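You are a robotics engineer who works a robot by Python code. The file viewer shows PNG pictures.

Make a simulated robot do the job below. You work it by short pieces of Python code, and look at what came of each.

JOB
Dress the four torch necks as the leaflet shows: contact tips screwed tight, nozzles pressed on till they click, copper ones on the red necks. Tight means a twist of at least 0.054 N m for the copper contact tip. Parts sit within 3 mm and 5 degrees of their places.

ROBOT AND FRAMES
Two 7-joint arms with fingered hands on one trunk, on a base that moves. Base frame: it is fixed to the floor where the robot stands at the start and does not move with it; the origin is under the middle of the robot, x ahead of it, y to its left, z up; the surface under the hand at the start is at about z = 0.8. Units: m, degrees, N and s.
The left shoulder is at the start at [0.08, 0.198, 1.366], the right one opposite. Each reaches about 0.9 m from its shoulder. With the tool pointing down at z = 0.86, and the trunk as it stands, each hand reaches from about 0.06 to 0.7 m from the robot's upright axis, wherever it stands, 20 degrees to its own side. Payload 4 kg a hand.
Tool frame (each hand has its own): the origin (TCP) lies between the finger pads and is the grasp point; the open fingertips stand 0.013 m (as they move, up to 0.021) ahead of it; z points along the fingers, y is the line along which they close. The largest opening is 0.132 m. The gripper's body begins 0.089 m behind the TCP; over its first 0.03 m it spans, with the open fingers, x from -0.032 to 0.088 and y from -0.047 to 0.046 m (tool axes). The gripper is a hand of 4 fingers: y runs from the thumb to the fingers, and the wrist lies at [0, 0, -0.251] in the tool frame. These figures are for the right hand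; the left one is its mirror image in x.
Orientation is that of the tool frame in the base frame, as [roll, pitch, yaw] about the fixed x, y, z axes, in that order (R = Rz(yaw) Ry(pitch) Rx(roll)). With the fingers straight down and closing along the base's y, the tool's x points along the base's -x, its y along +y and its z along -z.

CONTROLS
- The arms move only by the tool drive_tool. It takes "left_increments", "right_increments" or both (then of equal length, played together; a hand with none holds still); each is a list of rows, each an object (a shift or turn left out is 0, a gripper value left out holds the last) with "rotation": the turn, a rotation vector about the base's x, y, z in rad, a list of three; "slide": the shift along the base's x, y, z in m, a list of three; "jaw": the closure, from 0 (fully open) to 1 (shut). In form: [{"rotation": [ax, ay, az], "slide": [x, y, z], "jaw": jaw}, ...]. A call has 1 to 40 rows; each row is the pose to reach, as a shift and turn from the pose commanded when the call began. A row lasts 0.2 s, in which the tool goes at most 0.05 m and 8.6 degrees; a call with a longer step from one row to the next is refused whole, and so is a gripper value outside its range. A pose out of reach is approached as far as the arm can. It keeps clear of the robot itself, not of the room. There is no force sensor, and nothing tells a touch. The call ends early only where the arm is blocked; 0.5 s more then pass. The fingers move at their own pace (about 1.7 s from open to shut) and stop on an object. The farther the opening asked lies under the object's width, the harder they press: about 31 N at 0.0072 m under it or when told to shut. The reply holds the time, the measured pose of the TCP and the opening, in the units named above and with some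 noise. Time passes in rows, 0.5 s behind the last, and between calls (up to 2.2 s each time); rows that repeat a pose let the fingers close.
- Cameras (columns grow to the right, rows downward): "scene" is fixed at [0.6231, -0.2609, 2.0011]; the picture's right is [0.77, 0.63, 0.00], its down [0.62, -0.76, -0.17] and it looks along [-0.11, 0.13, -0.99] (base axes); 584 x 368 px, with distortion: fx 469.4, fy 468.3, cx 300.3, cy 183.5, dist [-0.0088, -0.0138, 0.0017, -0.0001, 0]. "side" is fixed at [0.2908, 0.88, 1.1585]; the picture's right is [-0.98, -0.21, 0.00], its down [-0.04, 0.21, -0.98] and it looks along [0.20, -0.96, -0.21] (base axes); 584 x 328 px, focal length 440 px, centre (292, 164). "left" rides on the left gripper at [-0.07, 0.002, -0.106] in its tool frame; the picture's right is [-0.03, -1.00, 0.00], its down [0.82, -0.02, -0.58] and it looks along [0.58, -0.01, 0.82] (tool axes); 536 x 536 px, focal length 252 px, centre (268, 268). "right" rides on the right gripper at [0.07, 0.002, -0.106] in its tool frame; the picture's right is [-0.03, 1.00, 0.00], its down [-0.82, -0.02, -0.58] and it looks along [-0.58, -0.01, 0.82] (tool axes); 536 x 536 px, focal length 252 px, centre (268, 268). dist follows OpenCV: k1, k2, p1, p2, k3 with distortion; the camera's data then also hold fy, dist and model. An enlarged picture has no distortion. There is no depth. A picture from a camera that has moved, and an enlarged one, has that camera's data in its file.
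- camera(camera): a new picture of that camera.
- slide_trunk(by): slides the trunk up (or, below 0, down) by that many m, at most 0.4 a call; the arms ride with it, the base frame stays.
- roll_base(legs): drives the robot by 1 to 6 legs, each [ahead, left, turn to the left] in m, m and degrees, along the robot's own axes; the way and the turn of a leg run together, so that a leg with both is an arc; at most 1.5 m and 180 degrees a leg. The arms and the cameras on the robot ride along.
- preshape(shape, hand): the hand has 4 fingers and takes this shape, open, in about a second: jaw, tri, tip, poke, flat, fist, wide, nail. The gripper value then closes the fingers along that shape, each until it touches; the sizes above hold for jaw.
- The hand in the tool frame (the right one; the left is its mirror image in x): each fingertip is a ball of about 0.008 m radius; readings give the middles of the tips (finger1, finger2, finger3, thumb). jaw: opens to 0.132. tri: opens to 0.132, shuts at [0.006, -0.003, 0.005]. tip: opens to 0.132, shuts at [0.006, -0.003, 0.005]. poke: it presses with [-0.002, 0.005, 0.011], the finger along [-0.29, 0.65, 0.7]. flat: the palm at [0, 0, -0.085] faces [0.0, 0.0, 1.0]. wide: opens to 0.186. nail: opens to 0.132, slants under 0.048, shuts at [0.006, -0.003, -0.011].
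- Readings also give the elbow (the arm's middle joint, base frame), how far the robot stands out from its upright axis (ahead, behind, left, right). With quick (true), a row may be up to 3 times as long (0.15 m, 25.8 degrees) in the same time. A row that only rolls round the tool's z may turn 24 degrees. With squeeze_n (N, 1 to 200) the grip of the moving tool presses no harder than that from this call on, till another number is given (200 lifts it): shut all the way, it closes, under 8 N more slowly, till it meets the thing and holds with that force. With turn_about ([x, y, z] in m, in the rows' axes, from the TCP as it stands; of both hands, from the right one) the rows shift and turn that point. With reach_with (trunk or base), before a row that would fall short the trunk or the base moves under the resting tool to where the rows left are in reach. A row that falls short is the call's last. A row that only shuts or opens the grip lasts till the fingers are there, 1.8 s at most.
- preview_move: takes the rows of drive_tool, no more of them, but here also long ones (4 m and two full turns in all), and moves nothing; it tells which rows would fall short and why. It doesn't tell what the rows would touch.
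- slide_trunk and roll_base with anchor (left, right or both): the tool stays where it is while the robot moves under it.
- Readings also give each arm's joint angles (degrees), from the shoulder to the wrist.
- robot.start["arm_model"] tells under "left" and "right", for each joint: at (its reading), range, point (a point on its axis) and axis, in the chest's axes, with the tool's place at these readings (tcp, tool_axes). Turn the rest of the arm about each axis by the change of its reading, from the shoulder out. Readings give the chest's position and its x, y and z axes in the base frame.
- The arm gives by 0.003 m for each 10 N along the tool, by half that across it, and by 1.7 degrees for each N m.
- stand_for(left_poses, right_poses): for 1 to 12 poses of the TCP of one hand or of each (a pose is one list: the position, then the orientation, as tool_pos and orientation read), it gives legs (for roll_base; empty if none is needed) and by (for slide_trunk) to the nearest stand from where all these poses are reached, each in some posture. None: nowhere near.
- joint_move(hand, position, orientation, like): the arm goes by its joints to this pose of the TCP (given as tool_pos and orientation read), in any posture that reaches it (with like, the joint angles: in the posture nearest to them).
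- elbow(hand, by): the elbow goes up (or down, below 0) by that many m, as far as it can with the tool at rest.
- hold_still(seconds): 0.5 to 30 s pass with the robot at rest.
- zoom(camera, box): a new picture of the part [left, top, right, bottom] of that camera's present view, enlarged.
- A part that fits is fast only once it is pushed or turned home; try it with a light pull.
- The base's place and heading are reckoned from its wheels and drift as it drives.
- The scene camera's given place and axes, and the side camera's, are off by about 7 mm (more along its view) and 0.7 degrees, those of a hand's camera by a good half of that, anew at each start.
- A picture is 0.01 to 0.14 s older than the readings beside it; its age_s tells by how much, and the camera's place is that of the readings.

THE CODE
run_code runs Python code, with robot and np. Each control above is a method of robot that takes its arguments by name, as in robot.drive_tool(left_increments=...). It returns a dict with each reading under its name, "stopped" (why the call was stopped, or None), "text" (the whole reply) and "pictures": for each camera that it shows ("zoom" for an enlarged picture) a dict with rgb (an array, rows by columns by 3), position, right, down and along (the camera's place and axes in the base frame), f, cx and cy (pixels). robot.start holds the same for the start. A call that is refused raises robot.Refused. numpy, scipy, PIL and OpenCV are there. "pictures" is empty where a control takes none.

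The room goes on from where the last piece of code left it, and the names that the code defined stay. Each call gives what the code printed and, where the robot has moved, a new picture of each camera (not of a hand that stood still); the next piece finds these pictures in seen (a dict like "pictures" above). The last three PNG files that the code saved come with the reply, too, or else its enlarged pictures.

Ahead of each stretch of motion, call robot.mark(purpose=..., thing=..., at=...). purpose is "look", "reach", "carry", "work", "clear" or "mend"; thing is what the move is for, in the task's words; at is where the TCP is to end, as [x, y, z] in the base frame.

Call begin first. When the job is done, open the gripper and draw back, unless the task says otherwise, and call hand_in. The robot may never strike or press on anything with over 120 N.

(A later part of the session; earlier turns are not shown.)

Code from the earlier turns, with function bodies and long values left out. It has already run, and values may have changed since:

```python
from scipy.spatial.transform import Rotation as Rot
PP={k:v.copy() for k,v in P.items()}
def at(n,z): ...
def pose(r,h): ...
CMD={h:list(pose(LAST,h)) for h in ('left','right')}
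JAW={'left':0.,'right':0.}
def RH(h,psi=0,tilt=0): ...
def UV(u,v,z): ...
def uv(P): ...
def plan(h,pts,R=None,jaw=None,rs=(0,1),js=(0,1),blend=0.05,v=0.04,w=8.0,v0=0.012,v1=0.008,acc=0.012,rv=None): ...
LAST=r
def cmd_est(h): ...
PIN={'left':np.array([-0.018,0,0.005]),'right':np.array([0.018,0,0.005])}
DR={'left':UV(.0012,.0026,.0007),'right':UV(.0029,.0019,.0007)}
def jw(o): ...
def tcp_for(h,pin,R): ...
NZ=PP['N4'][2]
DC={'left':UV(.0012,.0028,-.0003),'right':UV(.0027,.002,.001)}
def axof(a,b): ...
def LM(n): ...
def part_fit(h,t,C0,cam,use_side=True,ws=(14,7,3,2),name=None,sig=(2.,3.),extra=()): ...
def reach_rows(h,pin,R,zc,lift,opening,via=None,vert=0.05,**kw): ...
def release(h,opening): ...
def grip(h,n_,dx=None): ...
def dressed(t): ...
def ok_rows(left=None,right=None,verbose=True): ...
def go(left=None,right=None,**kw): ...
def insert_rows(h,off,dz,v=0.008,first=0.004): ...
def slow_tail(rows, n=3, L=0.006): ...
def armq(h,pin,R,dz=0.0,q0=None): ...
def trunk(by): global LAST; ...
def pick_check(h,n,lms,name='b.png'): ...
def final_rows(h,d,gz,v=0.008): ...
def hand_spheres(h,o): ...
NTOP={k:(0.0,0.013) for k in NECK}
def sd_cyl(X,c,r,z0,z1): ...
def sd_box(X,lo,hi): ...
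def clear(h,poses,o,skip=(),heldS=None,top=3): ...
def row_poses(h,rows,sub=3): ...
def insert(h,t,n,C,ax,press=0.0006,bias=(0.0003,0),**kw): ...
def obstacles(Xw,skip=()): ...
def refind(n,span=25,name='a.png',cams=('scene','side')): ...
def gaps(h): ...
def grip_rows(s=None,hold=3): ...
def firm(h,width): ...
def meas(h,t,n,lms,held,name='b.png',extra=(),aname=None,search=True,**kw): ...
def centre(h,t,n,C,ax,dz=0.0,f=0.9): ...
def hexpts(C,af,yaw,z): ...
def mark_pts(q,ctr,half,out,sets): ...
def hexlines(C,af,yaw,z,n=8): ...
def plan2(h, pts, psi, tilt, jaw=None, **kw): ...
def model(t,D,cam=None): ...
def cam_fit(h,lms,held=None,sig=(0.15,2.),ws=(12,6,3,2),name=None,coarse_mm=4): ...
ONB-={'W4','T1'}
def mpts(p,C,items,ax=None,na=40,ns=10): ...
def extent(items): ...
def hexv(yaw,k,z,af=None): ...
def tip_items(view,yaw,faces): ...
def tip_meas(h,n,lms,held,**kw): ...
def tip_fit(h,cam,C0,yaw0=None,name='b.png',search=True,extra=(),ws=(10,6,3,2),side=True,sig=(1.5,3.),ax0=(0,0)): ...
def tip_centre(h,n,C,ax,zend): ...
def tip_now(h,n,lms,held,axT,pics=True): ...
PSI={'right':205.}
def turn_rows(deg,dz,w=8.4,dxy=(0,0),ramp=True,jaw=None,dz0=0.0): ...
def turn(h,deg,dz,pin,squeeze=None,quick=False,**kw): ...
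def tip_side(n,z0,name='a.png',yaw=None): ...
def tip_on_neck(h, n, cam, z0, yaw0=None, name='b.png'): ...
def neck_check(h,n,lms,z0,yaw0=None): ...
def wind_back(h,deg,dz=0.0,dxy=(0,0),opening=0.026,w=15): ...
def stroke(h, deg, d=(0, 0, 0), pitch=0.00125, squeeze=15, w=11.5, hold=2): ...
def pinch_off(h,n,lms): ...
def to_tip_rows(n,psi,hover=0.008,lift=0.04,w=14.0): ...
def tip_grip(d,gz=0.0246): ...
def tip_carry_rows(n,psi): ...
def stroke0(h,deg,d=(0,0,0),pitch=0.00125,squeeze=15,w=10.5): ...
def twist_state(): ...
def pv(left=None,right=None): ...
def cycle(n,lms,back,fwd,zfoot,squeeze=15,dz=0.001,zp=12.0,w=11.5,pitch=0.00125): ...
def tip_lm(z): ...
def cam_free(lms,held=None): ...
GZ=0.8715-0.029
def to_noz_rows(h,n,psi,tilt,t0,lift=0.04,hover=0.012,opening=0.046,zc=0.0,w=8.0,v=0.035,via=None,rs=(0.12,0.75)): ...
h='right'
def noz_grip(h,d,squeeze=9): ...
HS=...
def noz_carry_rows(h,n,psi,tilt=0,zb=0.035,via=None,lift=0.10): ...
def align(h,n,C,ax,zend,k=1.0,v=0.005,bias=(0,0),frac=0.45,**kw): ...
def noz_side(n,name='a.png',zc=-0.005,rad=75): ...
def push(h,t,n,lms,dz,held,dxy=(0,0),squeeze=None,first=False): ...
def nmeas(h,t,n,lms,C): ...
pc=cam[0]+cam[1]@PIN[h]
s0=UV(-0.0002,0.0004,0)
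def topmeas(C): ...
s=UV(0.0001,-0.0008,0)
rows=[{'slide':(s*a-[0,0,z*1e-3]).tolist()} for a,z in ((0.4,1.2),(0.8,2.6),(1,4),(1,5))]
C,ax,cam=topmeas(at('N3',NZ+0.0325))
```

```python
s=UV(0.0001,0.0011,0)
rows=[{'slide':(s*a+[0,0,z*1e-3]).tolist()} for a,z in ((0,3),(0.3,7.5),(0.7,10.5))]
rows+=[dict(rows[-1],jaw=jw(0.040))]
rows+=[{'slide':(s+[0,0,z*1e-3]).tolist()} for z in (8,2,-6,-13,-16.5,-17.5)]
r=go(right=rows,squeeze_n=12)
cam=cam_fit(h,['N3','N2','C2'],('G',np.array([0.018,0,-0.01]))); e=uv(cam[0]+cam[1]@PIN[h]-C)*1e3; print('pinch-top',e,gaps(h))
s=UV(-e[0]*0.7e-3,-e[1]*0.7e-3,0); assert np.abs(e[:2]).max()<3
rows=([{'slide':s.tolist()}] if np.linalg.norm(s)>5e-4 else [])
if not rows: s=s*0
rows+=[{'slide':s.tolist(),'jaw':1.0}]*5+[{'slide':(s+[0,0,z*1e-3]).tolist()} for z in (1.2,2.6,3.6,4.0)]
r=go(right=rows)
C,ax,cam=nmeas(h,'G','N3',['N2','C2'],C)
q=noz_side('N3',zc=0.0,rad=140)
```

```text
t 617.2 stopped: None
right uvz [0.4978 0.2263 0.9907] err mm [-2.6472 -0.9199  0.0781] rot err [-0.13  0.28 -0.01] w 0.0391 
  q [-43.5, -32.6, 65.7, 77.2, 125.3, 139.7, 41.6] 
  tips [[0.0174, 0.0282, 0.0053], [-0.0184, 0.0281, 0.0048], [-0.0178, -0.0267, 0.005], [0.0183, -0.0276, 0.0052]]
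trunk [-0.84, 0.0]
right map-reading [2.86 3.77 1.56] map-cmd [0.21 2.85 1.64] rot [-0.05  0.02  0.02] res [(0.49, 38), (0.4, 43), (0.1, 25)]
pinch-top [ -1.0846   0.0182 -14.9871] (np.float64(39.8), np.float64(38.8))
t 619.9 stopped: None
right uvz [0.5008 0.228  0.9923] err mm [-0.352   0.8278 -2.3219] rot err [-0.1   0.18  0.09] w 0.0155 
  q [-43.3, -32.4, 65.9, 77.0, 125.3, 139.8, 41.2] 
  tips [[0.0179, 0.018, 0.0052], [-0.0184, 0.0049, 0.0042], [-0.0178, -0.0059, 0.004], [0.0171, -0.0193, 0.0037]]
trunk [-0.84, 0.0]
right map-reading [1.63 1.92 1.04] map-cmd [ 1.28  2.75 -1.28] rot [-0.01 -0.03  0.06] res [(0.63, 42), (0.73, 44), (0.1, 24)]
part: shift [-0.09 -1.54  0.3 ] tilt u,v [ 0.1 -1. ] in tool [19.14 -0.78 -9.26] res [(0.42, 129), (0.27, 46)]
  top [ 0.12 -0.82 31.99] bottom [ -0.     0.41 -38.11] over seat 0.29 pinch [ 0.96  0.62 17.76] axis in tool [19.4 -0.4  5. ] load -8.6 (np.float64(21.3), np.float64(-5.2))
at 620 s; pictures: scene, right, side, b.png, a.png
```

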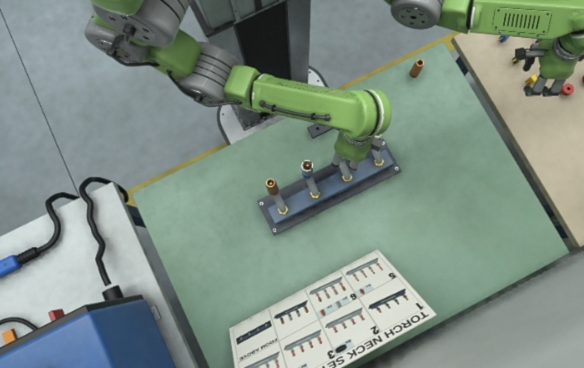

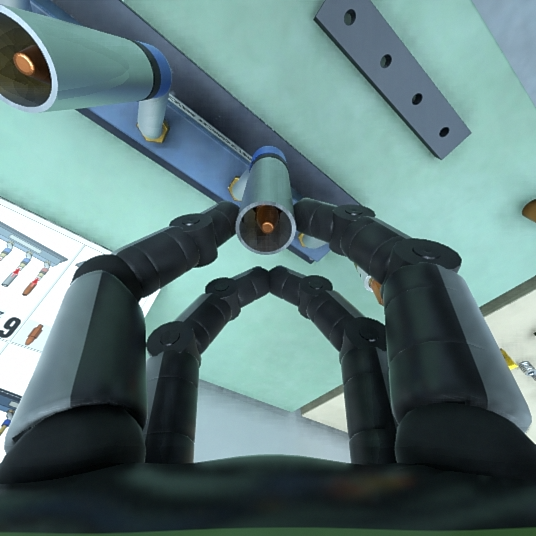

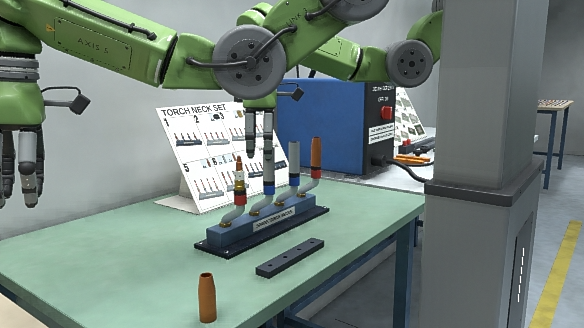

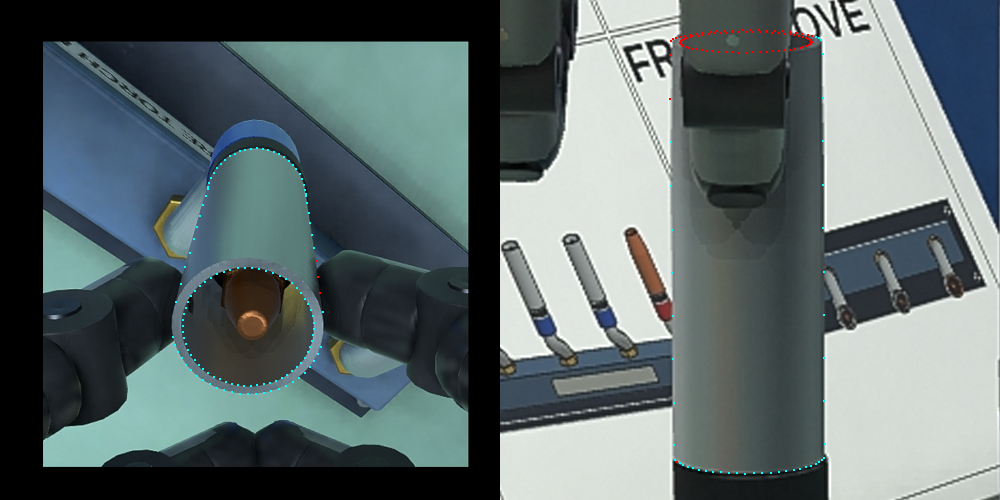

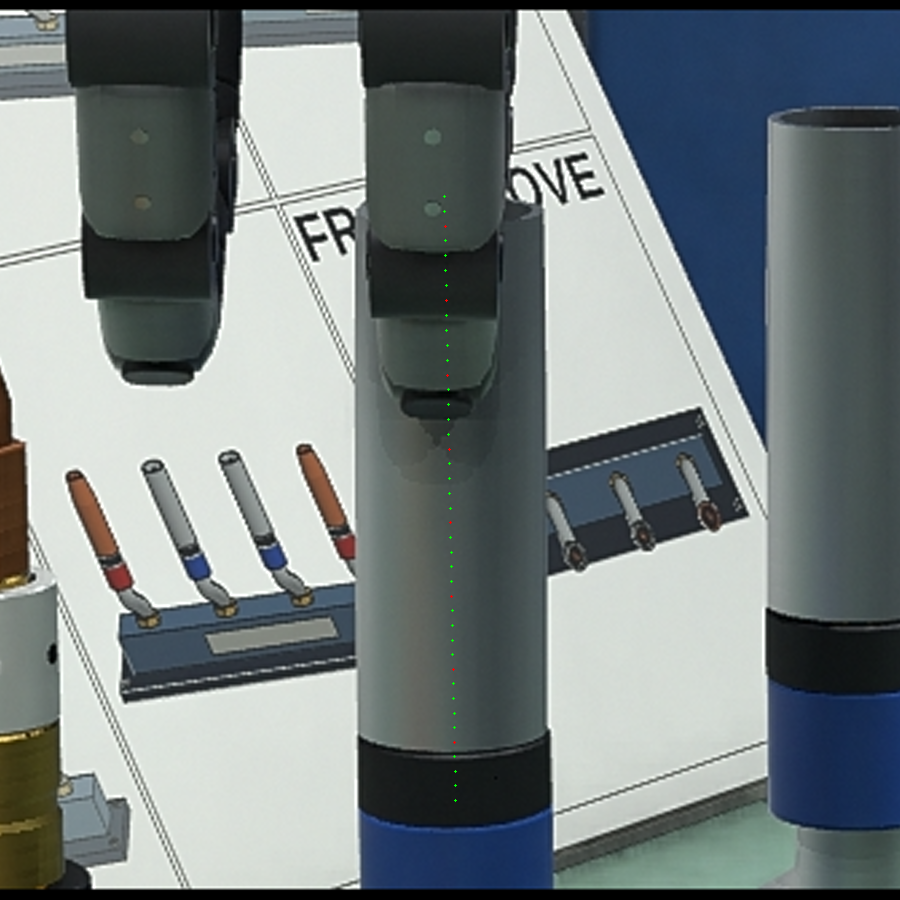

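```python
NTOP['N3']=(0.0325,0.0135)
print(uv(DC['left'])*1e3,uv(DR['left'])*1e3,uv(CMD['left'][0]),LAST['left_joint angles'],JAW)
def seq_rows(h,poses):
    p0,R0=CMD[h]; return [{'slide':(p-p0).tolist(),'rotation':Rot.from_matrix(R@R0.T).as_rotvec().tolist()} for p,R in poses]
def interp(a,b,n):
    return [tuple(a[k]+(b[k]-a[k])*(i+1)/n for k in range(3)) for i in range(n)]
rp=UV(0.56,-0.06,1.05); rr=[{'slide':[0,0,0.04]},{'slide':(rp-CMD['right'][0]).tolist()}]
for psi,tilt,psi2 in ((60,0,40),(90,0,40),(120,0,40),(90,-10,40),(120,-10,40),(60,-8,40),(75,0,40),(105,0,40),(140,0,140),(180,-15,220)):
    K=[(CMD['left'][0]+CMD['left'][1]@PIN['left'],60,5),(at('C2',0.93),psi,tilt),(at('C2',GZ),psi,tilt),(at('C2',0.90),psi,tilt),(UV(0.44,0.42,1.05),(psi+psi2)/2,tilt),(at('N4',1.055),psi2,tilt),(at('N4',0.97),psi2,tilt)]
    P=[]
    for a,b,n in zip(K[:-1],K[1:],(8,4,3,7,5,3)): P+=interp(a,b,n)
    rows=seq_rows('left',[(tcp_for('left',p,RH('left',s,t))-DC['left'],RH('left',s,t)) for p,s,t in P])
    print(psi,tilt,pv(left=rows,right=rr)[:200])
```

```text
[1.4 2.  1. ] [1.5 3.  0.5] [0.54 0.68 1.  ] [44.1, -16.4, 58.2, 70.5, 126.7, 137.6, 53.1] {'left': 0.7424242424242424, 'right': 1.0}
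60 0 left hand would fall short: row 16, 17, 18, 19, 20, 21, 22, 23, 24, 25, 26, 27, 28, 29, 30 (row 16: the arm would meet the robot's body; short by 0.018 m and 1.0 degrees; another posture of the arm re
90 0 left hand would fall short: row 16, 17, 18, 19, 20, 21, 22, 23, 24, 25, 26, 27, 28, 29, 30 (row 16: the arm would meet the robot's body; short by 0.018 m and 2.0 degrees; another posture of the arm re
120 0 left hand would fall short: row 16, 17, 18, 19, 20, 21, 22, 23, 24, 25, 26, 27, 28, 29, 30 (row 16: the arm would meet the robot's body; short by 0.013 m and 2.0 degrees; another posture of the arm re
90 -10 left hand would fall short: row 18, 19, 20, 21, 22, 23, 24, 25, 26, 27, 28, 29, 30 (row 18: the arm would meet the robot's body; short by 0.019 m and 2.0 degrees; another posture of the arm reaches th
120 -10 left hand would fall short: row 19, 20, 21, 22, 23, 24, 25, 26, 27, 28, 29, 30 (row 19: the arm would meet the robot's body; short by 0.03 m and 5.0 degrees; another posture of the arm reaches the las
60 -8 left hand would fall short: row 18, 19, 20, 21, 22, 23, 24, 25, 26, 27, 28, 29, 30 (row 18: the arm would meet the robot's body; short by 0.021 m and 1.0 degrees; another posture of the arm reaches th
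75 0 left hand would fall short: row 16, 17, 18, 19, 20, 21, 22, 23, 24, 25, 26, 27, 28, 29, 30 (row 16: the arm would meet the robot's body; short by 0.019 m and 2.0 degrees; another posture of the arm re
105 0 left hand would fall short: row 16, 17, 18, 19, 20, 21, 22, 23, 24, 25, 26, 27, 28, 29, 30 (row 16: the arm would meet the robot's body; short by 0.017 m and 3.0 degrees; another posture of the arm re
140 0 left hand would fall short: row 16, 17, 18, 19, 20, 21, 22, 23, 24, 25, 26, 27, 28, 29, 30 (row 16: the arm would meet the robot's body; short by 0.016 m and 0.0 degrees; another posture of the arm re
180 -15 left hand would fall short: row 18, 19, 20, 21, 22, 23, 24, 25, 26, 27, 28, 29, 30 (row 18: joint 4, 7 at its end (1 is at the shoulder); short by 0.031 m and 3.0 degrees; no clear posture reaches the
at 620 s; pictures: scene, side
```

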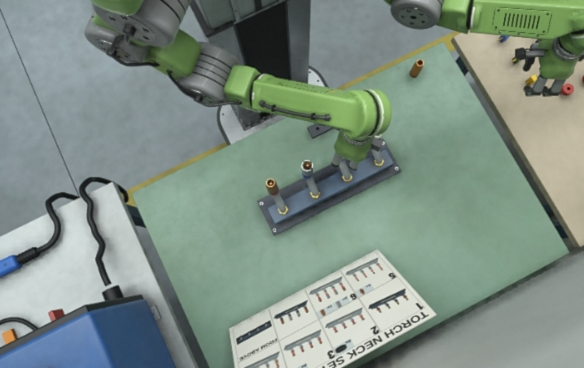

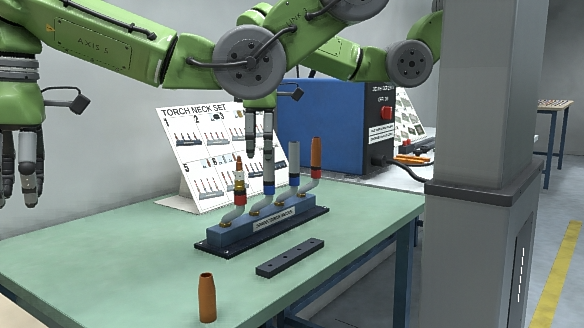

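```python
for psi,tilt,psi2 in ((60,0,40),(90,0,40),(120,0,40),(60,-8,40),(40,0,40)):
  for via in ([UV(0.46,0.50,0.92),UV(0.54,0.38,1.04)],[UV(0.50,0.50,0.92),UV(0.57,0.37,1.04)],[UV(0.47,0.44,0.92),UV(0.52,0.36,1.05)]):
    K=[(CMD['left'][0]+CMD['left'][1]@PIN['left'],60,5),(at('C2',0.93),psi,tilt),(at('C2',GZ),psi,tilt),(at('C2',0.875),psi,tilt),(via[0],(psi*2+psi2)/3,tilt),(via[1],psi2,tilt),(at('N4',1.055),psi2,tilt),(at('N4',0.97),psi2,tilt)]
    P=[]
    for a,b,n in zip(K[:-1],K[1:],(8,4,2,6,7,4,3)): P+=interp(a,b,n)
    rows=seq_rows('left',[(tcp_for('left',p,RH('left',s,t))-DC['left'],RH('left',s,t)) for p,s,t in P])
    print(psi,tilt,uv(via[0]).round(2),pv(left=rows,right=rr)[:170])
```

```text
60 0 [0.46 0.5  0.92] right hand would fall short: row 2, 3, 4, 5, 6, 7, 8, 9, 10, 11, 12, 13, 14, 15, 16, 17, 18, 19, 20, 21, 22, 23, 24, 25, 26, 27, 28, 29, 30, 31, 32, 33, 34 (row 2: the ar
60 0 [0.5  0.5  0.92] right hand would fall short: row 2, 3, 4, 5, 6, 7, 8, 9, 10, 11, 12, 13, 14, 15, 16, 17, 18, 19, 20, 21, 22, 23, 24, 25, 26, 27, 28, 29, 30, 31, 32, 33, 34 (row 2: the ar
60 0 [0.47 0.44 0.92] left hand would fall short: row 15, 16, 17, 18, 19, 20, 21, 22, 23, 24, 25, 26, 27, 28, 29, 30, 31, 32, 33, 34 (row 15: the arm would meet the robot's body; short by 0.01
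90 0 [0.46 0.5  0.92] right hand would fall short: row 2, 3, 4, 5, 6, 7, 8, 9, 10, 11, 12, 13, 14, 15, 16, 17, 18, 19, 20, 21, 22, 23, 24, 25, 26, 27, 28, 29, 30, 31, 32, 33, 34 (row 2: the ar
90 0 [0.5  0.5  0.92] right hand would fall short: row 2, 3, 4, 5, 6, 7, 8, 9, 10, 11, 12, 13, 14, 15, 16, 17, 18, 19, 20, 21, 22, 23, 24, 25, 26, 27, 28, 29, 30, 31, 32, 33, 34 (row 2: the ar
90 0 [0.47 0.44 0.92] left hand would fall short: row 15, 16, 17, 18, 19, 20, 21, 22, 23, 24, 25, 26, 27, 28, 29, 30, 31, 32, 33, 34 (row 15: the arm would meet the robot's body; short by 0.01
120 0 [0.46 0.5  0.92] right hand would fall short: row 2, 3, 4, 5, 6, 7, 8, 9, 10, 11, 12, 13, 14, 15, 16, 17, 18, 19, 20, 21, 22, 23, 24, 25, 26, 27, 28, 29, 30, 31, 32, 33, 34 (row 2: the ar
120 0 [0.5  0.5  0.92] right hand would fall short: row 2, 3, 4, 5, 6, 7, 8, 9, 10, 11, 12, 13, 14, 15, 16, 17, 18, 19, 20, 21, 22, 23, 24, 25, 26, 27, 28, 29, 30, 31, 32, 33, 34 (row 2: the ar
120 0 [0.47 0.44 0.92] left hand would fall short: row 15, 16, 17, 18, 19, 20, 21, 22, 23, 24, 25, 26, 27, 28, 29, 30, 31, 32, 33, 34 (row 15: the arm would meet the robot's body; short by 0.01
60 -8 [0.46 0.5  0.92] left hand would fall short: row 25, 26, 27, 28, 29, 30, 31, 32, 33, 34 (row 25: the arm would meet the robot's body; short by 0.014 m and 1.0 degrees; another posture of 
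60 -8 [0.5  0.5  0.92] right hand would fall short: row 2, 3, 4, 5, 6, 7, 8, 9, 10, 11, 12, 13, 14, 15, 16, 17, 18, 19, 20, 21, 22, 23, 24, 25, 26, 27, 28, 29, 30, 31, 32, 33, 34 (row 2: the ar
60 -8 [0.47 0.44 0.92] left hand would fall short: row 24, 25, 26, 27, 28, 29, 30, 31, 32, 33 (row 24: the arm would meet the robot's body; short by 0.024 m and 2.0 degrees; another posture of 
40 0 [0.46 0.5  0.92] left hand would fall short: row 15, 16, 17, 18, 19, 20, 21, 22, 23, 24, 25, 26, 27, 28, 29, 30, 31, 32, 33, 34 (row 15: the arm would meet the robot's body; short by 0.01
40 0 [0.5  0.5  0.92] right hand would fall short: row 2, 3, 4, 5, 6, 7, 8, 9, 10, 11, 12, 13, 14, 15, 16, 17, 18, 19, 20, 21, 22, 23, 24, 25, 26, 27, 28, 29, 30, 31, 32, 33, 34 (row 2: the ar
40 0 [0.47 0.44 0.92] left hand would fall short: row 15, 16, 17, 18, 19, 20, 21, 22, 23, 24, 25, 26, 27, 28, 29, 30, 31, 32, 33, 34 (row 15: the arm would meet the robot's body; short by 0.02
at 620 s; pictures: scene, side
```

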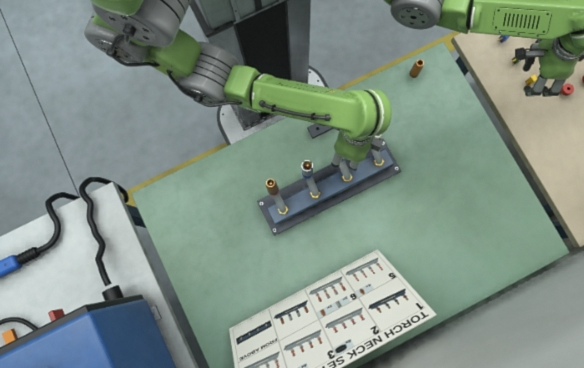

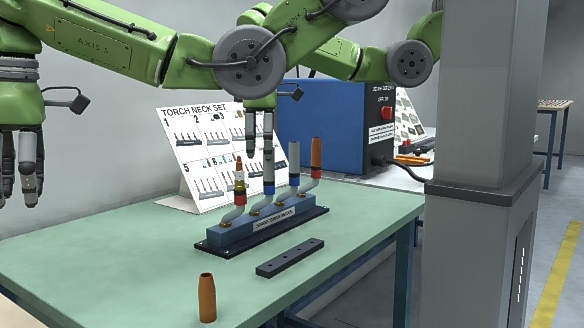

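```python
p0=CMD['right'][0]
rr=plan('right',[p0+[0,0,0.05],UV(0.585,0.01,1.05)],RH('right',20,8),jw(0.05),rs=(0.2,1),js=(0.3,1),blend=0.02,v=0.025,v0=0.008,v1=0.003,acc=0.004)
print(len(rr),clear('right',row_poses('right',rr)[2:],0.044,top=4))
def left_reach(psi,hover=0.012):
    R=RH('left',psi,0); g=tcp_for('left',at('C2',GZ+hover),R)-DC['left']
    return plan2('left',[np.r_[g[:2],0.925],g],(60,psi),(5,0),jw(0.046),rs=(0.0,0.7),js=(0.1,1),blend=0.025,v=0.022,w=6,v0=0.005,v1=0.002,acc=0.003)
for psi in (60,75,90,110):
    lr=left_reach(psi); print(psi,len(lr),pv(left=lr,right=rr)[:150],clear('left',row_poses('left',lr),0.046,top=3))
    K=[(CMD['left'][0]+CMD['left'][1]@PIN['left'],60,5),(at('C2',0.93),psi,0),(at('C2',GZ),psi,0),(at('C2',0.87),psi,0),(UV(0.50,0.50,0.92),(psi*2+40)/3,0),(UV(0.57,0.37,1.04),40,0),(at('N4',1.058),40,0),(at('N4',0.97),40,0)]
    P=[]
    for a,b,n in zip(K[:-1],K[1:],(8,4,2,6,7,4,3)): P+=interp(a,b,n)
    rows=seq_rows('left',[(tcp_for('left',p,RH('left',s,t))-DC['left'],RH('left',s,t)) for p,s,t in P]); print('   whole',pv(left=rows,right=rr)[:150])
```

```text
15 [('N3', 8, 0), ('N4', 25, 0), ('N2', 34, 20), ('N1', 58, 32)]
60 19 every row is in reach [('C2', 10, 48), ('rack', 130, 56), ('bar', 169, 56)]
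   whole every row is in reach
75 20 every row is in reach [('C2', 10, 51), ('rack', 138, 59), ('bar', 175, 59)]
   whole every row is in reach
90 20 every row is in reach [('C2', 10, 51), ('rack', 145, 59), ('N4', 180, 59)]
   whole every row is in reach
110 20 every row is in reach [('C2', 10, 51), ('rack', 139, 59), ('N4', 171, 59)]
   whole every row is in reach
at 620 s; pictures: scene, side
```

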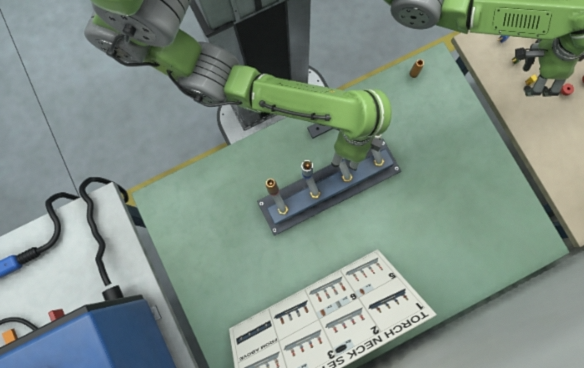

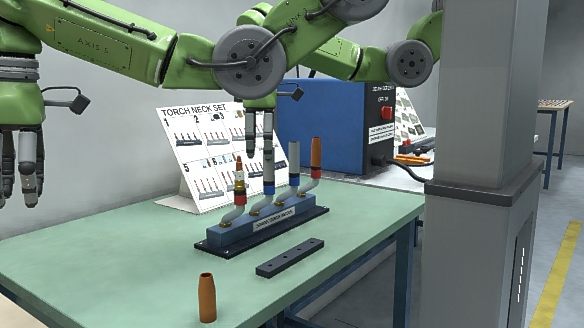

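```python
robot.mark(purpose='clear',thing='grey nozzle on the second blue neck',at=[float(x) for x in CMD['right'][0]])
go(right=[{'slide':[0,0,-0.002]},{'slide':[0,0,-0.002],'jaw':jw(0.044)}],quiet=True)
p0=CMD['right'][0]
rr=plan('right',[p0+[0,0,0.052],UV(0.585,0.01,1.05)],RH('right',20,8),jw(0.05),rs=(0.2,1),js=(0.3,1),blend=0.02,v=0.025,v0=0.008,v1=0.003,acc=0.004)
lr=left_reach(90)
robot.mark(purpose='reach',thing='second copper nozzle',at=[float(x) for x in tcp_for('left',at('C2',GZ),RH('left',90))])
r=go(left=lr,right=rr,squeeze_n=9); PSI['left']=90; PSI['right']=20
h='left'; cam,d=pick_check(h,'C2',[])
q=noz_side('N3',zc=-0.008,rad=120)
```

```text
t 626.5 stopped: None
left uvz [0.3529 0.5402 0.8584] err mm [ 0.4621  0.3916 -0.1   ] rot err [-0.09  0.04  0.1 ] w 0.0463 
  q [55.6, -45.4, 31.4, 104.9, 144.0, 110.9, 88.3] 
  tips [[-0.0181, 0.0315, 0.0049], [0.0174, 0.0302, 0.0047], [0.0175, -0.0309, 0.006], [-0.0175, -0.0314, 0.0053]]
right uvz [0.5864 0.0088 1.0512] err mm [ 1.3586 -1.1949  1.2   ] rot err [0.03 0.4  0.3 ] w 0.0513 
  q [0.0, -43.7, 80.6, 79.4, 128.7, 140.2, 16.9] 
  tips [[0.0172, 0.0329, 0.0047], [-0.0169, 0.032, 0.0048], [-0.0184, -0.0324, 0.0051], [0.0175, -0.033, 0.0053]]
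trunk [-0.84, 0.0]
left map-reading [-0.25  3.17 -0.49] map-cmd [ 0.21  3.56 -0.59] rot [-0.    0.05  0.03] res [(0.15, 147)]
pinch - part foot (mm) [-1.1588  1.5499 51.5292]
at 627 s; pictures: scene, right, left, side, b.png, a.png
```

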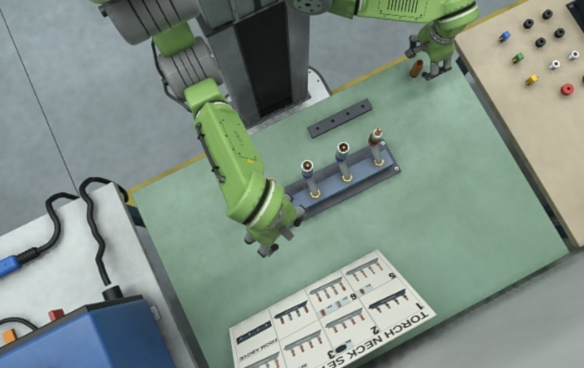

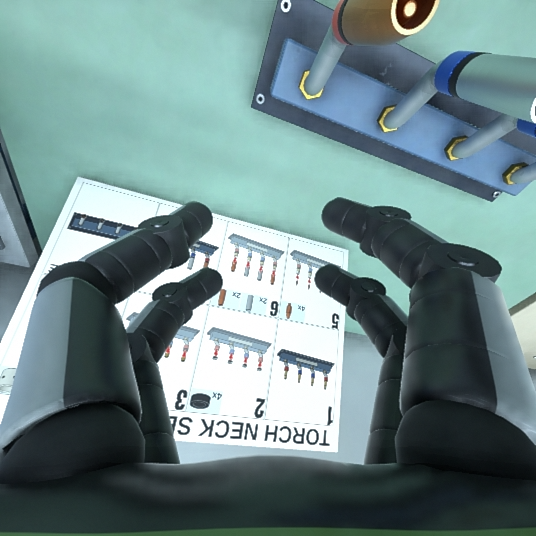

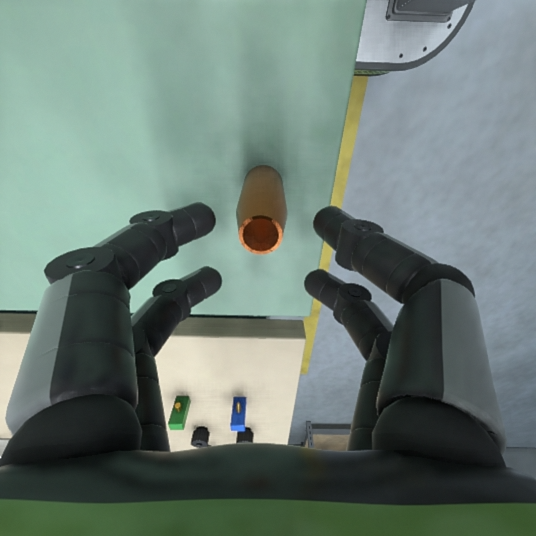

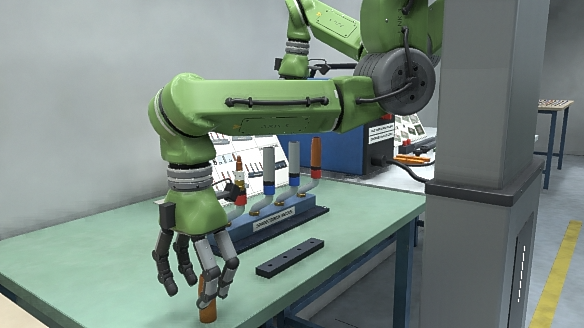

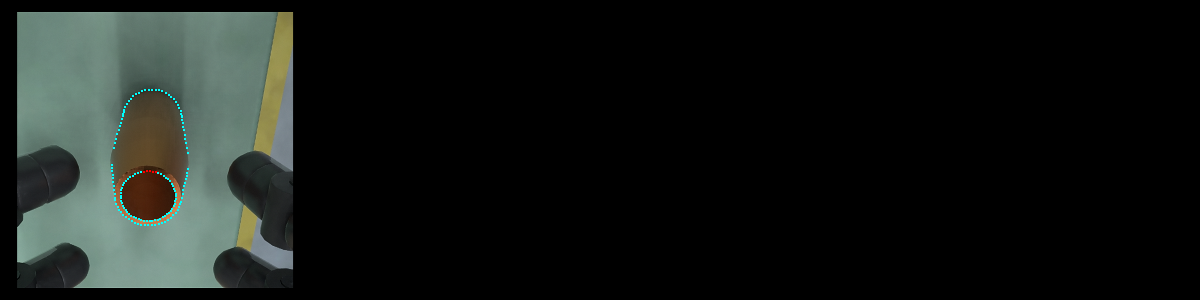

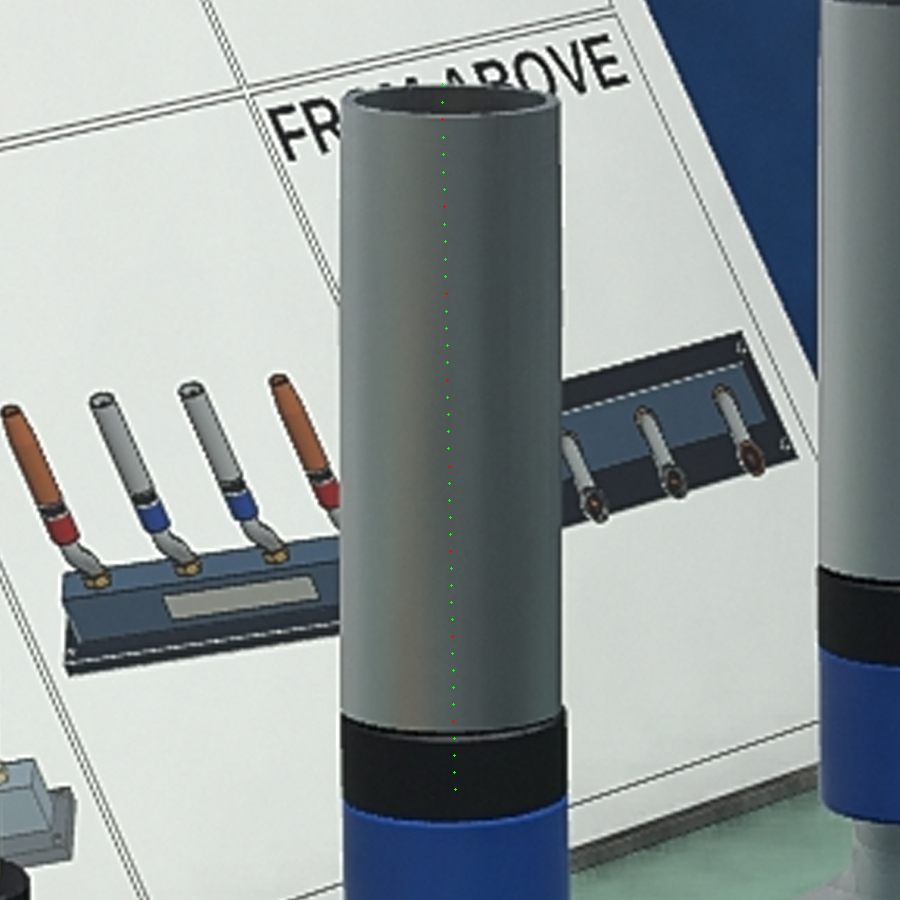

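```python
d[:2]*=[0.8,0.6]
r=noz_grip(h,d,squeeze=10)
def left_carry(psi2=40):
    R=RH('left',psi2); g=tcp_for('left',at('N4',NZ+0.035+0.0405),R)-DC['left']; p0=CMD['left'][0]
    pts=[p0+[0,0,0.035],UV(0.515,0.51,0.925),UV(0.585,0.37,1.06),np.r_[g[:2],1.06],g]
    return slow_tail(plan2('left',pts,(PSI['left'],psi2),(0,0),None,rs=(0.1,0.7),blend=[0.02,0.07,0.05,0.008],v=0.028,v0=0.005,v1=0.002,acc=0.005),2,0.006)
rows=left_carry(); HSL=HS*[-1,1,1,1]
print(len(rows),pv(left=rows),clear(h,row_poses(h,rows),0.024,skip=('C2',),heldS=HSL,top=5))
```

```text
t 629.7 stopped: None
left uvz [0.353  0.5398 0.8475] err mm [-0.3886  0.9164 -0.5588] rot err [-0.09  0.04  0.1 ] w 0.013 
  q [55.2, -44.4, 30.0, 103.6, 145.2, 108.6, 90.0] 
  tips [[-0.0175, 0.0217, 0.0047], [0.019, 0.0082, 0.0058], [0.0182, -0.0054, 0.006], [-0.0186, -0.0193, 0.0058]]
trunk [-0.84, 0.0]
left gaps 25.0 -2.4
left gaps 20.6 -5.4
24 every row is in reach [('N4', 4, 71), ('N3', 64, 71), ('bar', 125, 34), ('rack', 132, 14), ('N2', 145, 71)]
at 630 s; pictures: scene, left, side
```

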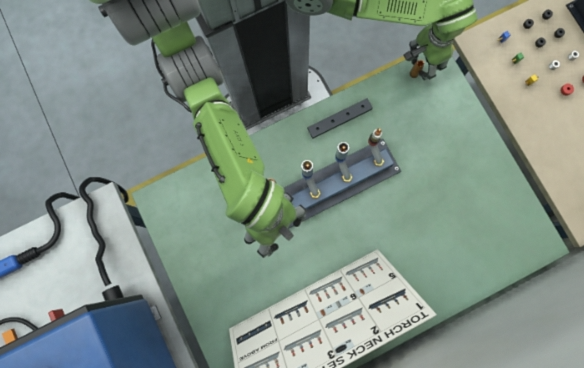

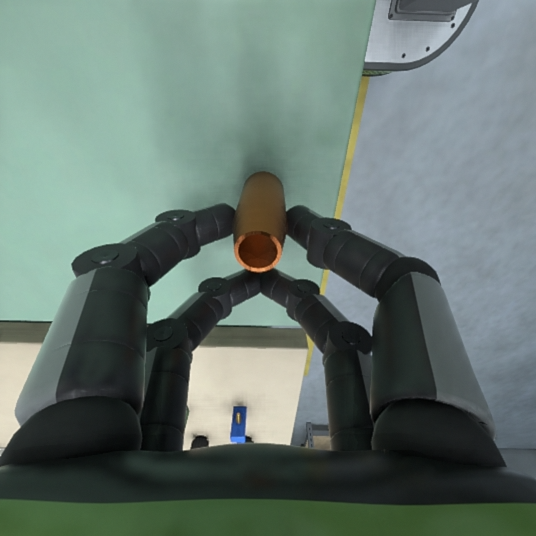

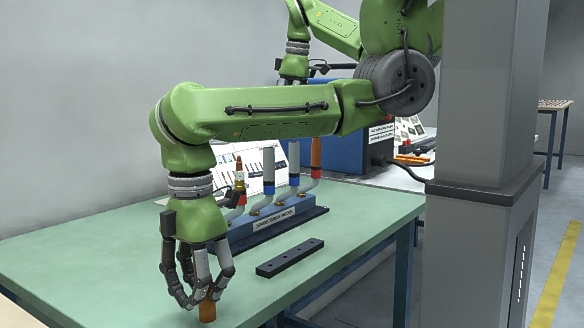

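```python
robot.mark(purpose='carry',thing='second copper nozzle',at=[float(x) for x in tcp_for(h,at('N4',NZ+0.002),RH(h,40))])
r=go(left=rows); PSI[h]=40; ONB.discard('C2'); print(gaps(h))
C,ax,held,cam=meas(h,'C','N4',['N3','N2'],np.array([-0.0175,0.001,-0.0247]),aname='c.png')
```

```text
!!! STOPPED t: 632.0
left_tool_pos: [0.5547, 0.3367, 0.8815]
left_orientation: [180.0, 0.0, 65.4]
left_grip_width: 0.0113
left_shape: tri
left_fingertips: [[-0.0179, 0.0206, 0.0051], [0.0181, 0.0071, 0.0051], [0.018, -0.0035, 0.0052], [-0.0183, -0.016, 0.0052]]
left_joint angles: [51.9, -46.0, 32.9, 108.8, 140.1, 118.0, 88.4]
left_elbow: [0.2825, 0.1929, 1.1393]
right_tool_pos: [0.5378, -0.2371, 1.0498]
right_orientation: [-180.0, 7.7, 175.5]
right_grip_width: 0.0513
right_shape: jaw
right_fingertips: [[0.0172, 0.0329, 0.0047], [-0.0169, 0.032, 0.0048], [-0.0184, -0.0324, 0.0051], [0.0175, -0.033, 0.0053]]
right_joint angles: [0.0, -45.1, 82.9, 78.3, 129.0, 139.8, 17.1]
right_elbow: [0.2386, -0.1118, 1.1971]
left joints allow a turn about the tool's z of: [10.0, -80.0]
trunk travel left (down, up): [-0.836, 0.004]
robot x, y, heading: [0.2356, 0.107, -24.6]
stands out: [0.459, 0.275, 0.394, 0.275]
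chest position: [0.2371, 0.1039, 1.4278]
chest axes: [[0.9092, -0.4163, -0.0005], [0.4163, 0.9092, 0.0001], [0.0005, -0.0003, 1.0]]
stopped in row 5 (left hand): the arm was blocked (arm near the robot's body); the commanded pose is now the measured one
Traceback (most recent call last):
  File "code180", line 2, in <module>
    r=go(left=rows); PSI[h]=40; ONB.discard('C2'); print(gaps(h))
  File "code35", line 15, in go
    if r['stopped']: raise RuntimeError('stopped')
                     ^^^^^^^^^^^^^^^^^^^^^^^^^^^^^
RuntimeError: stopped
at 632 s; pictures: scene, left, side
```

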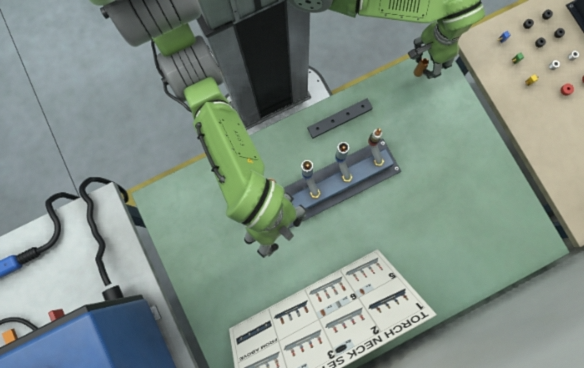

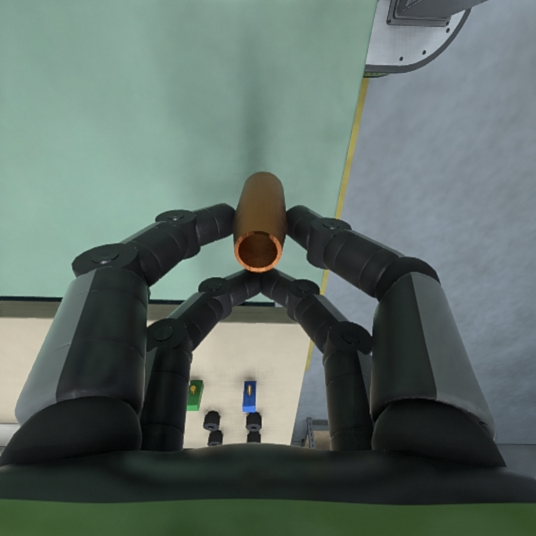

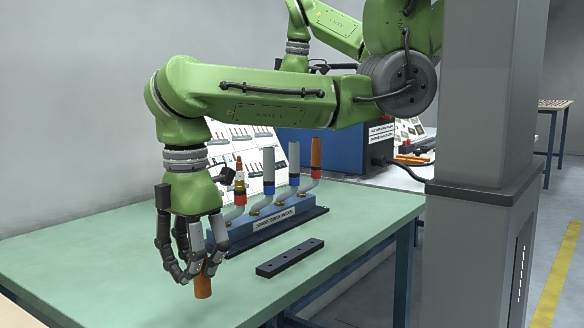

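```python
CMD['left']=[pose(LAST,'left')[0].copy(),pose(LAST,'left')[1].copy()]
CMD['left'][0]=cmd_est('left'); print(uv(CMD['left'][0]),uv(pose(LAST,'left')[0]),np.degrees(Rot.from_matrix(CMD['left'][1]@RH('left',90).T).as_rotvec()))
def left_carry(psi2=40):
    R=RH('left',psi2); g=tcp_for('left',at('N4',NZ+0.035+0.0405),R)-DC['left']; p0=CMD['left'][0]
    pts=[UV(0.50,0.60,p0[2]),UV(0.60,0.48,0.96),UV(0.595,0.35,1.06),np.r_[g[:2],1.06],g]
    return slow_tail(plan2('left',pts,(90,psi2),(0,0),None,rs=(0.2,0.7),blend=[0.07,0.07,0.05,0.008],v=0.026,v0=0.004,v1=0.002,acc=0.004),2,0.006)
rows=left_carry()
print(len(rows),pv(left=rows),clear(h,row_poses(h,rows),0.024,skip=('C2',),heldS=HSL,top=5))
print(robot.preview_move(left_increments=rows)['text'])
q=np.array(LAST['left_joint angles'])
for p,R in row_poses(h,rows,1)[::2]:
    e,q=armq(h,p+R@PIN[h],R,q0=q); print(uv(p).round(3),round(e,1),np.round(q))
```

```text
[0.3629 0.5363 0.8816] [0.3633 0.5377 0.8815] [-0.     -0.      0.0978]
29 every row is in reach [('N4', 4, 86), ('N3', 64, 86), ('bar', 131, 46), ('rack', 136, 0), ('N2', 145, 86)]
every row is in reach
left fingertips at the last pose, as now bent (base frame): [[0.575, 0.056, 1.044], [0.607, 0.078, 1.044], [0.604, 0.089, 1.044], [0.566, 0.091, 1.044]]
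[0.37  0.541 0.883] 0.0 [ 51. -45.  33. 108. 140. 119.  89.]
[0.392 0.551 0.883] 0.0 [ 48. -41.  34. 104. 139. 121.  90.]
[0.428 0.568 0.883] 0.0 [ 45. -34.  34.  99. 137. 123.  93.]
[0.476 0.583 0.886] 0.0 [ 40. -25.  35.  91. 136. 125.  95.]
[0.523 0.571 0.902] 0.0 [ 33. -21.  37.  87. 133. 129.  92.]
[0.555 0.538 0.924] 0.0 [ 26. -20.  41.  85. 130. 135.  85.]
[0.581 0.501 0.949] 0.0 [ 18. -20.  47.  83. 126. 140.  77.]
[0.596 0.461 0.977] 0.0 [ 11. -22.  54.  80. 122. 146.  69.]
[0.599 0.42  1.008] 0.0 [  5. -26.  64.  77. 116. 152.  63.]
[0.596 0.379 1.04 ] 0.0 [ -2. -30.  74.  73. 111. 159.  62.]
[0.568 0.344 1.06 ] 0.0 [ -9. -39.  82.  75. 106. 164.  64.]
[0.529 0.329 1.061] 0.0 [-13. -49.  84.  83. 106. 164.  68.]
[0.504 0.321 1.06 ] 0.0 [-16. -54.  83.  89. 106. 164.  71.]
[0.502 0.32  1.052] 0.0 [-16. -53.  80.  91. 107. 163.  72.]
[0.501 0.32  1.051] 0.0 [-16. -52.  79.  91. 107. 163.  73.]
at 632 s; pictures: scene, side
```

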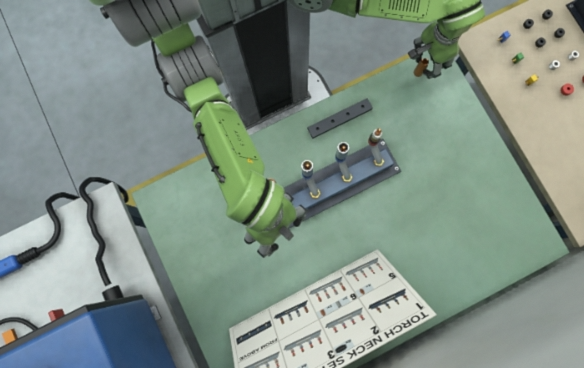

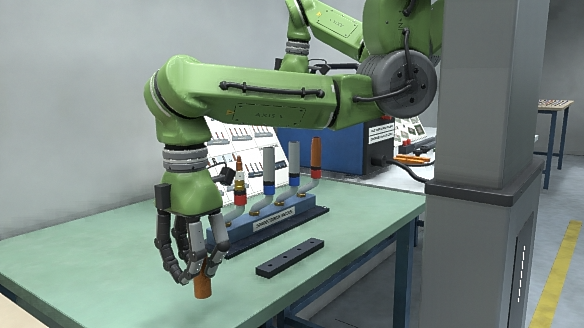

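```python
robot.mark(purpose='carry',thing='second copper nozzle',at=[float(x) for x in tcp_for(h,at('N4',NZ+0.002),RH(h,40))])
r=go(left=rows); PSI[h]=40; ONB.discard('C2'); print(gaps(h))
C,ax,held,cam=meas(h,'C','N4',['N3','N2'],np.array([-0.0175,0.001,-0.0247]),aname='c.png')
```

```text
t 638.0 stopped: None
left uvz [0.5008 0.3183 1.0482] err mm [ 0.8767  0.2224 -1.3783] rot err [ 0.19  0.05 -0.1 ] w 0.0113 
  q [-16.6, -54.3, 80.9, 89.6, 111.5, 157.6, 77.9] 
  tips [[-0.0179, 0.0206, 0.0051], [0.0181, 0.0071, 0.0051], [0.018, -0.0035, 0.0052], [-0.0183, -0.016, 0.0052]]
trunk [-0.836, 0.004]
(np.float64(20.6), np.float64(-5.4))
left map-reading [1.64 2.42 2.74] map-cmd [2.51 2.65 1.36] rot [-0.03 -0.11  0.01] res [(0.43, 66), (0.51, 44), None]
part: shift [ 0.05 -0.04 -0.03] tilt u,v [ 0.42 -0.42] in tool [-18.26   1.81 -24.67] res [(0.12, 140), (0.22, 30)]
  top-neck [  2.06  -0.91 105.51] bottom-neck [ 1.54 -0.4  35.4 ] top-seat z 73.81
at 638 s; pictures: scene, left, side, c.png, b.png
```

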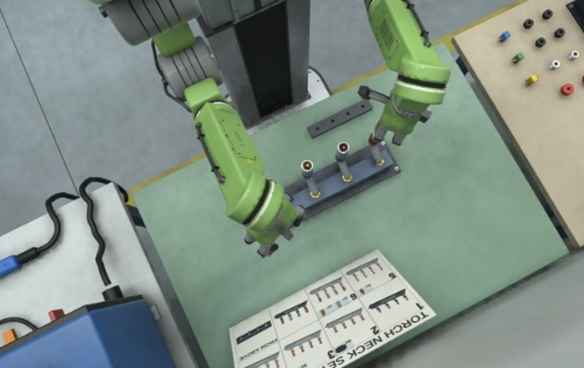

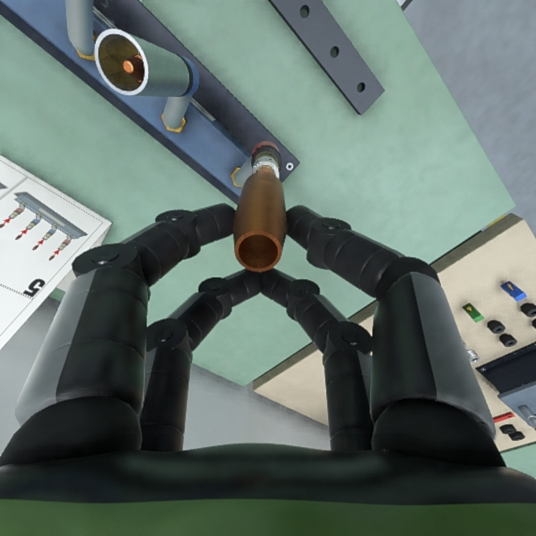

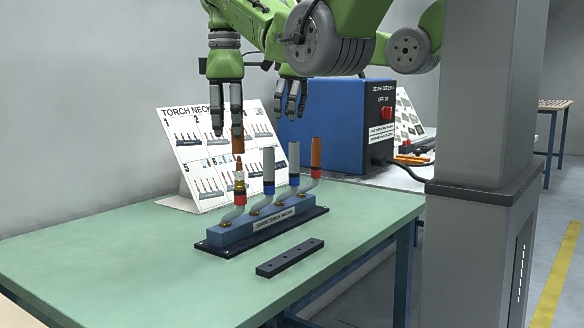

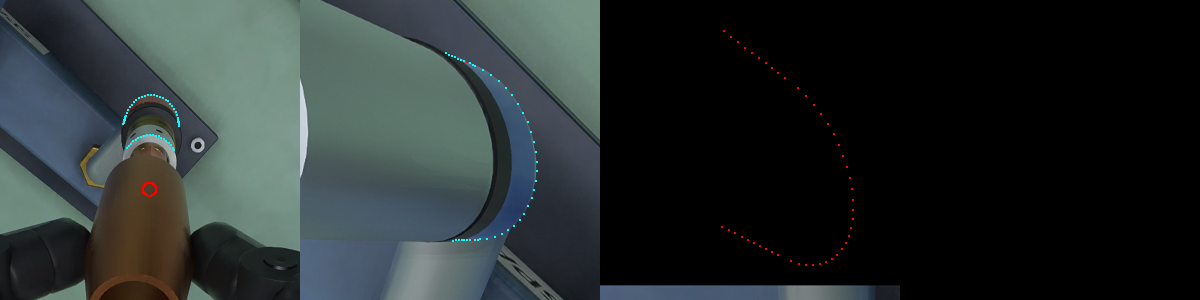

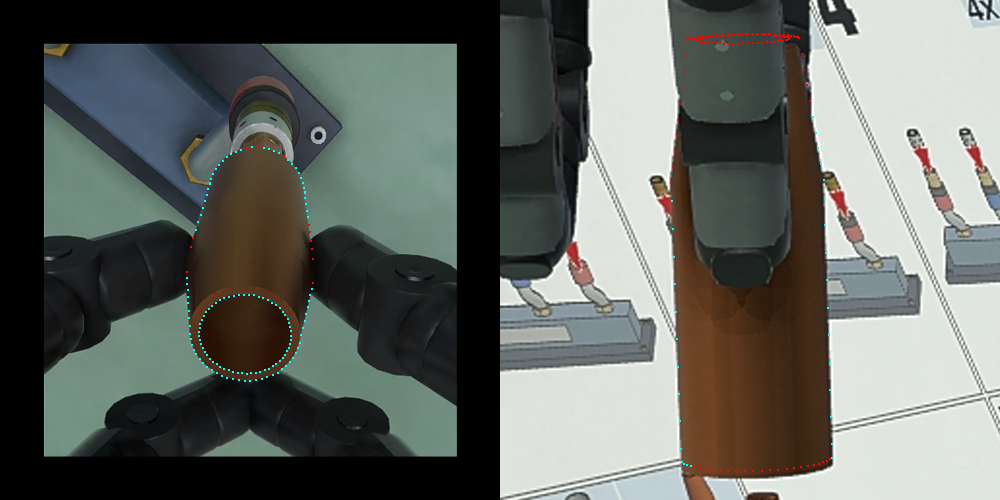

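```python
r=align(h,'N4',C,ax,0.005,k=0.8,squeeze_n=16)
C,ax,held,cam=meas(h,'C','N4',['N3'],held+[0,0,0.0008]); print(gaps(h))
q=noz_side('N4')
```

```text
t 640.0 stopped: None
left uvz [0.5001 0.3199 1.0181] err mm [ 1.9347  1.1945 -1.0749] rot err [ 0.31 -0.08 -0.1 ] w 0.0118 
  q [-16.2, -49.3, 69.8, 94.2, 116.4, 152.2, 82.3] 
  tips [[-0.0184, 0.0196, 0.0044], [0.0181, 0.0071, 0.0051], [0.0182, -0.0023, 0.0055], [-0.0183, -0.016, 0.0052]]
trunk [-0.836, 0.004]
left map-reading [0.95 2.   3.36] map-cmd [2.89 3.19 2.28] rot [ 0.01 -0.05  0.03] res [(0.48, 44), (0.68, 42)]
part: shift [-0.31 -0.24  0.8 ] tilt u,v [0.05 0.04] in tool [-18.02   1.65 -24.67] res [(0.21, 141), (0.61, 28)]
  top-neck [ 0.57  0.63 76.  ] bottom-neck [0.51 0.58 5.88] top-seat z 44.3
(np.float64(19.6), np.float64(-6.6))
at 640 s; pictures: scene, left, side, b.png, a.png
```

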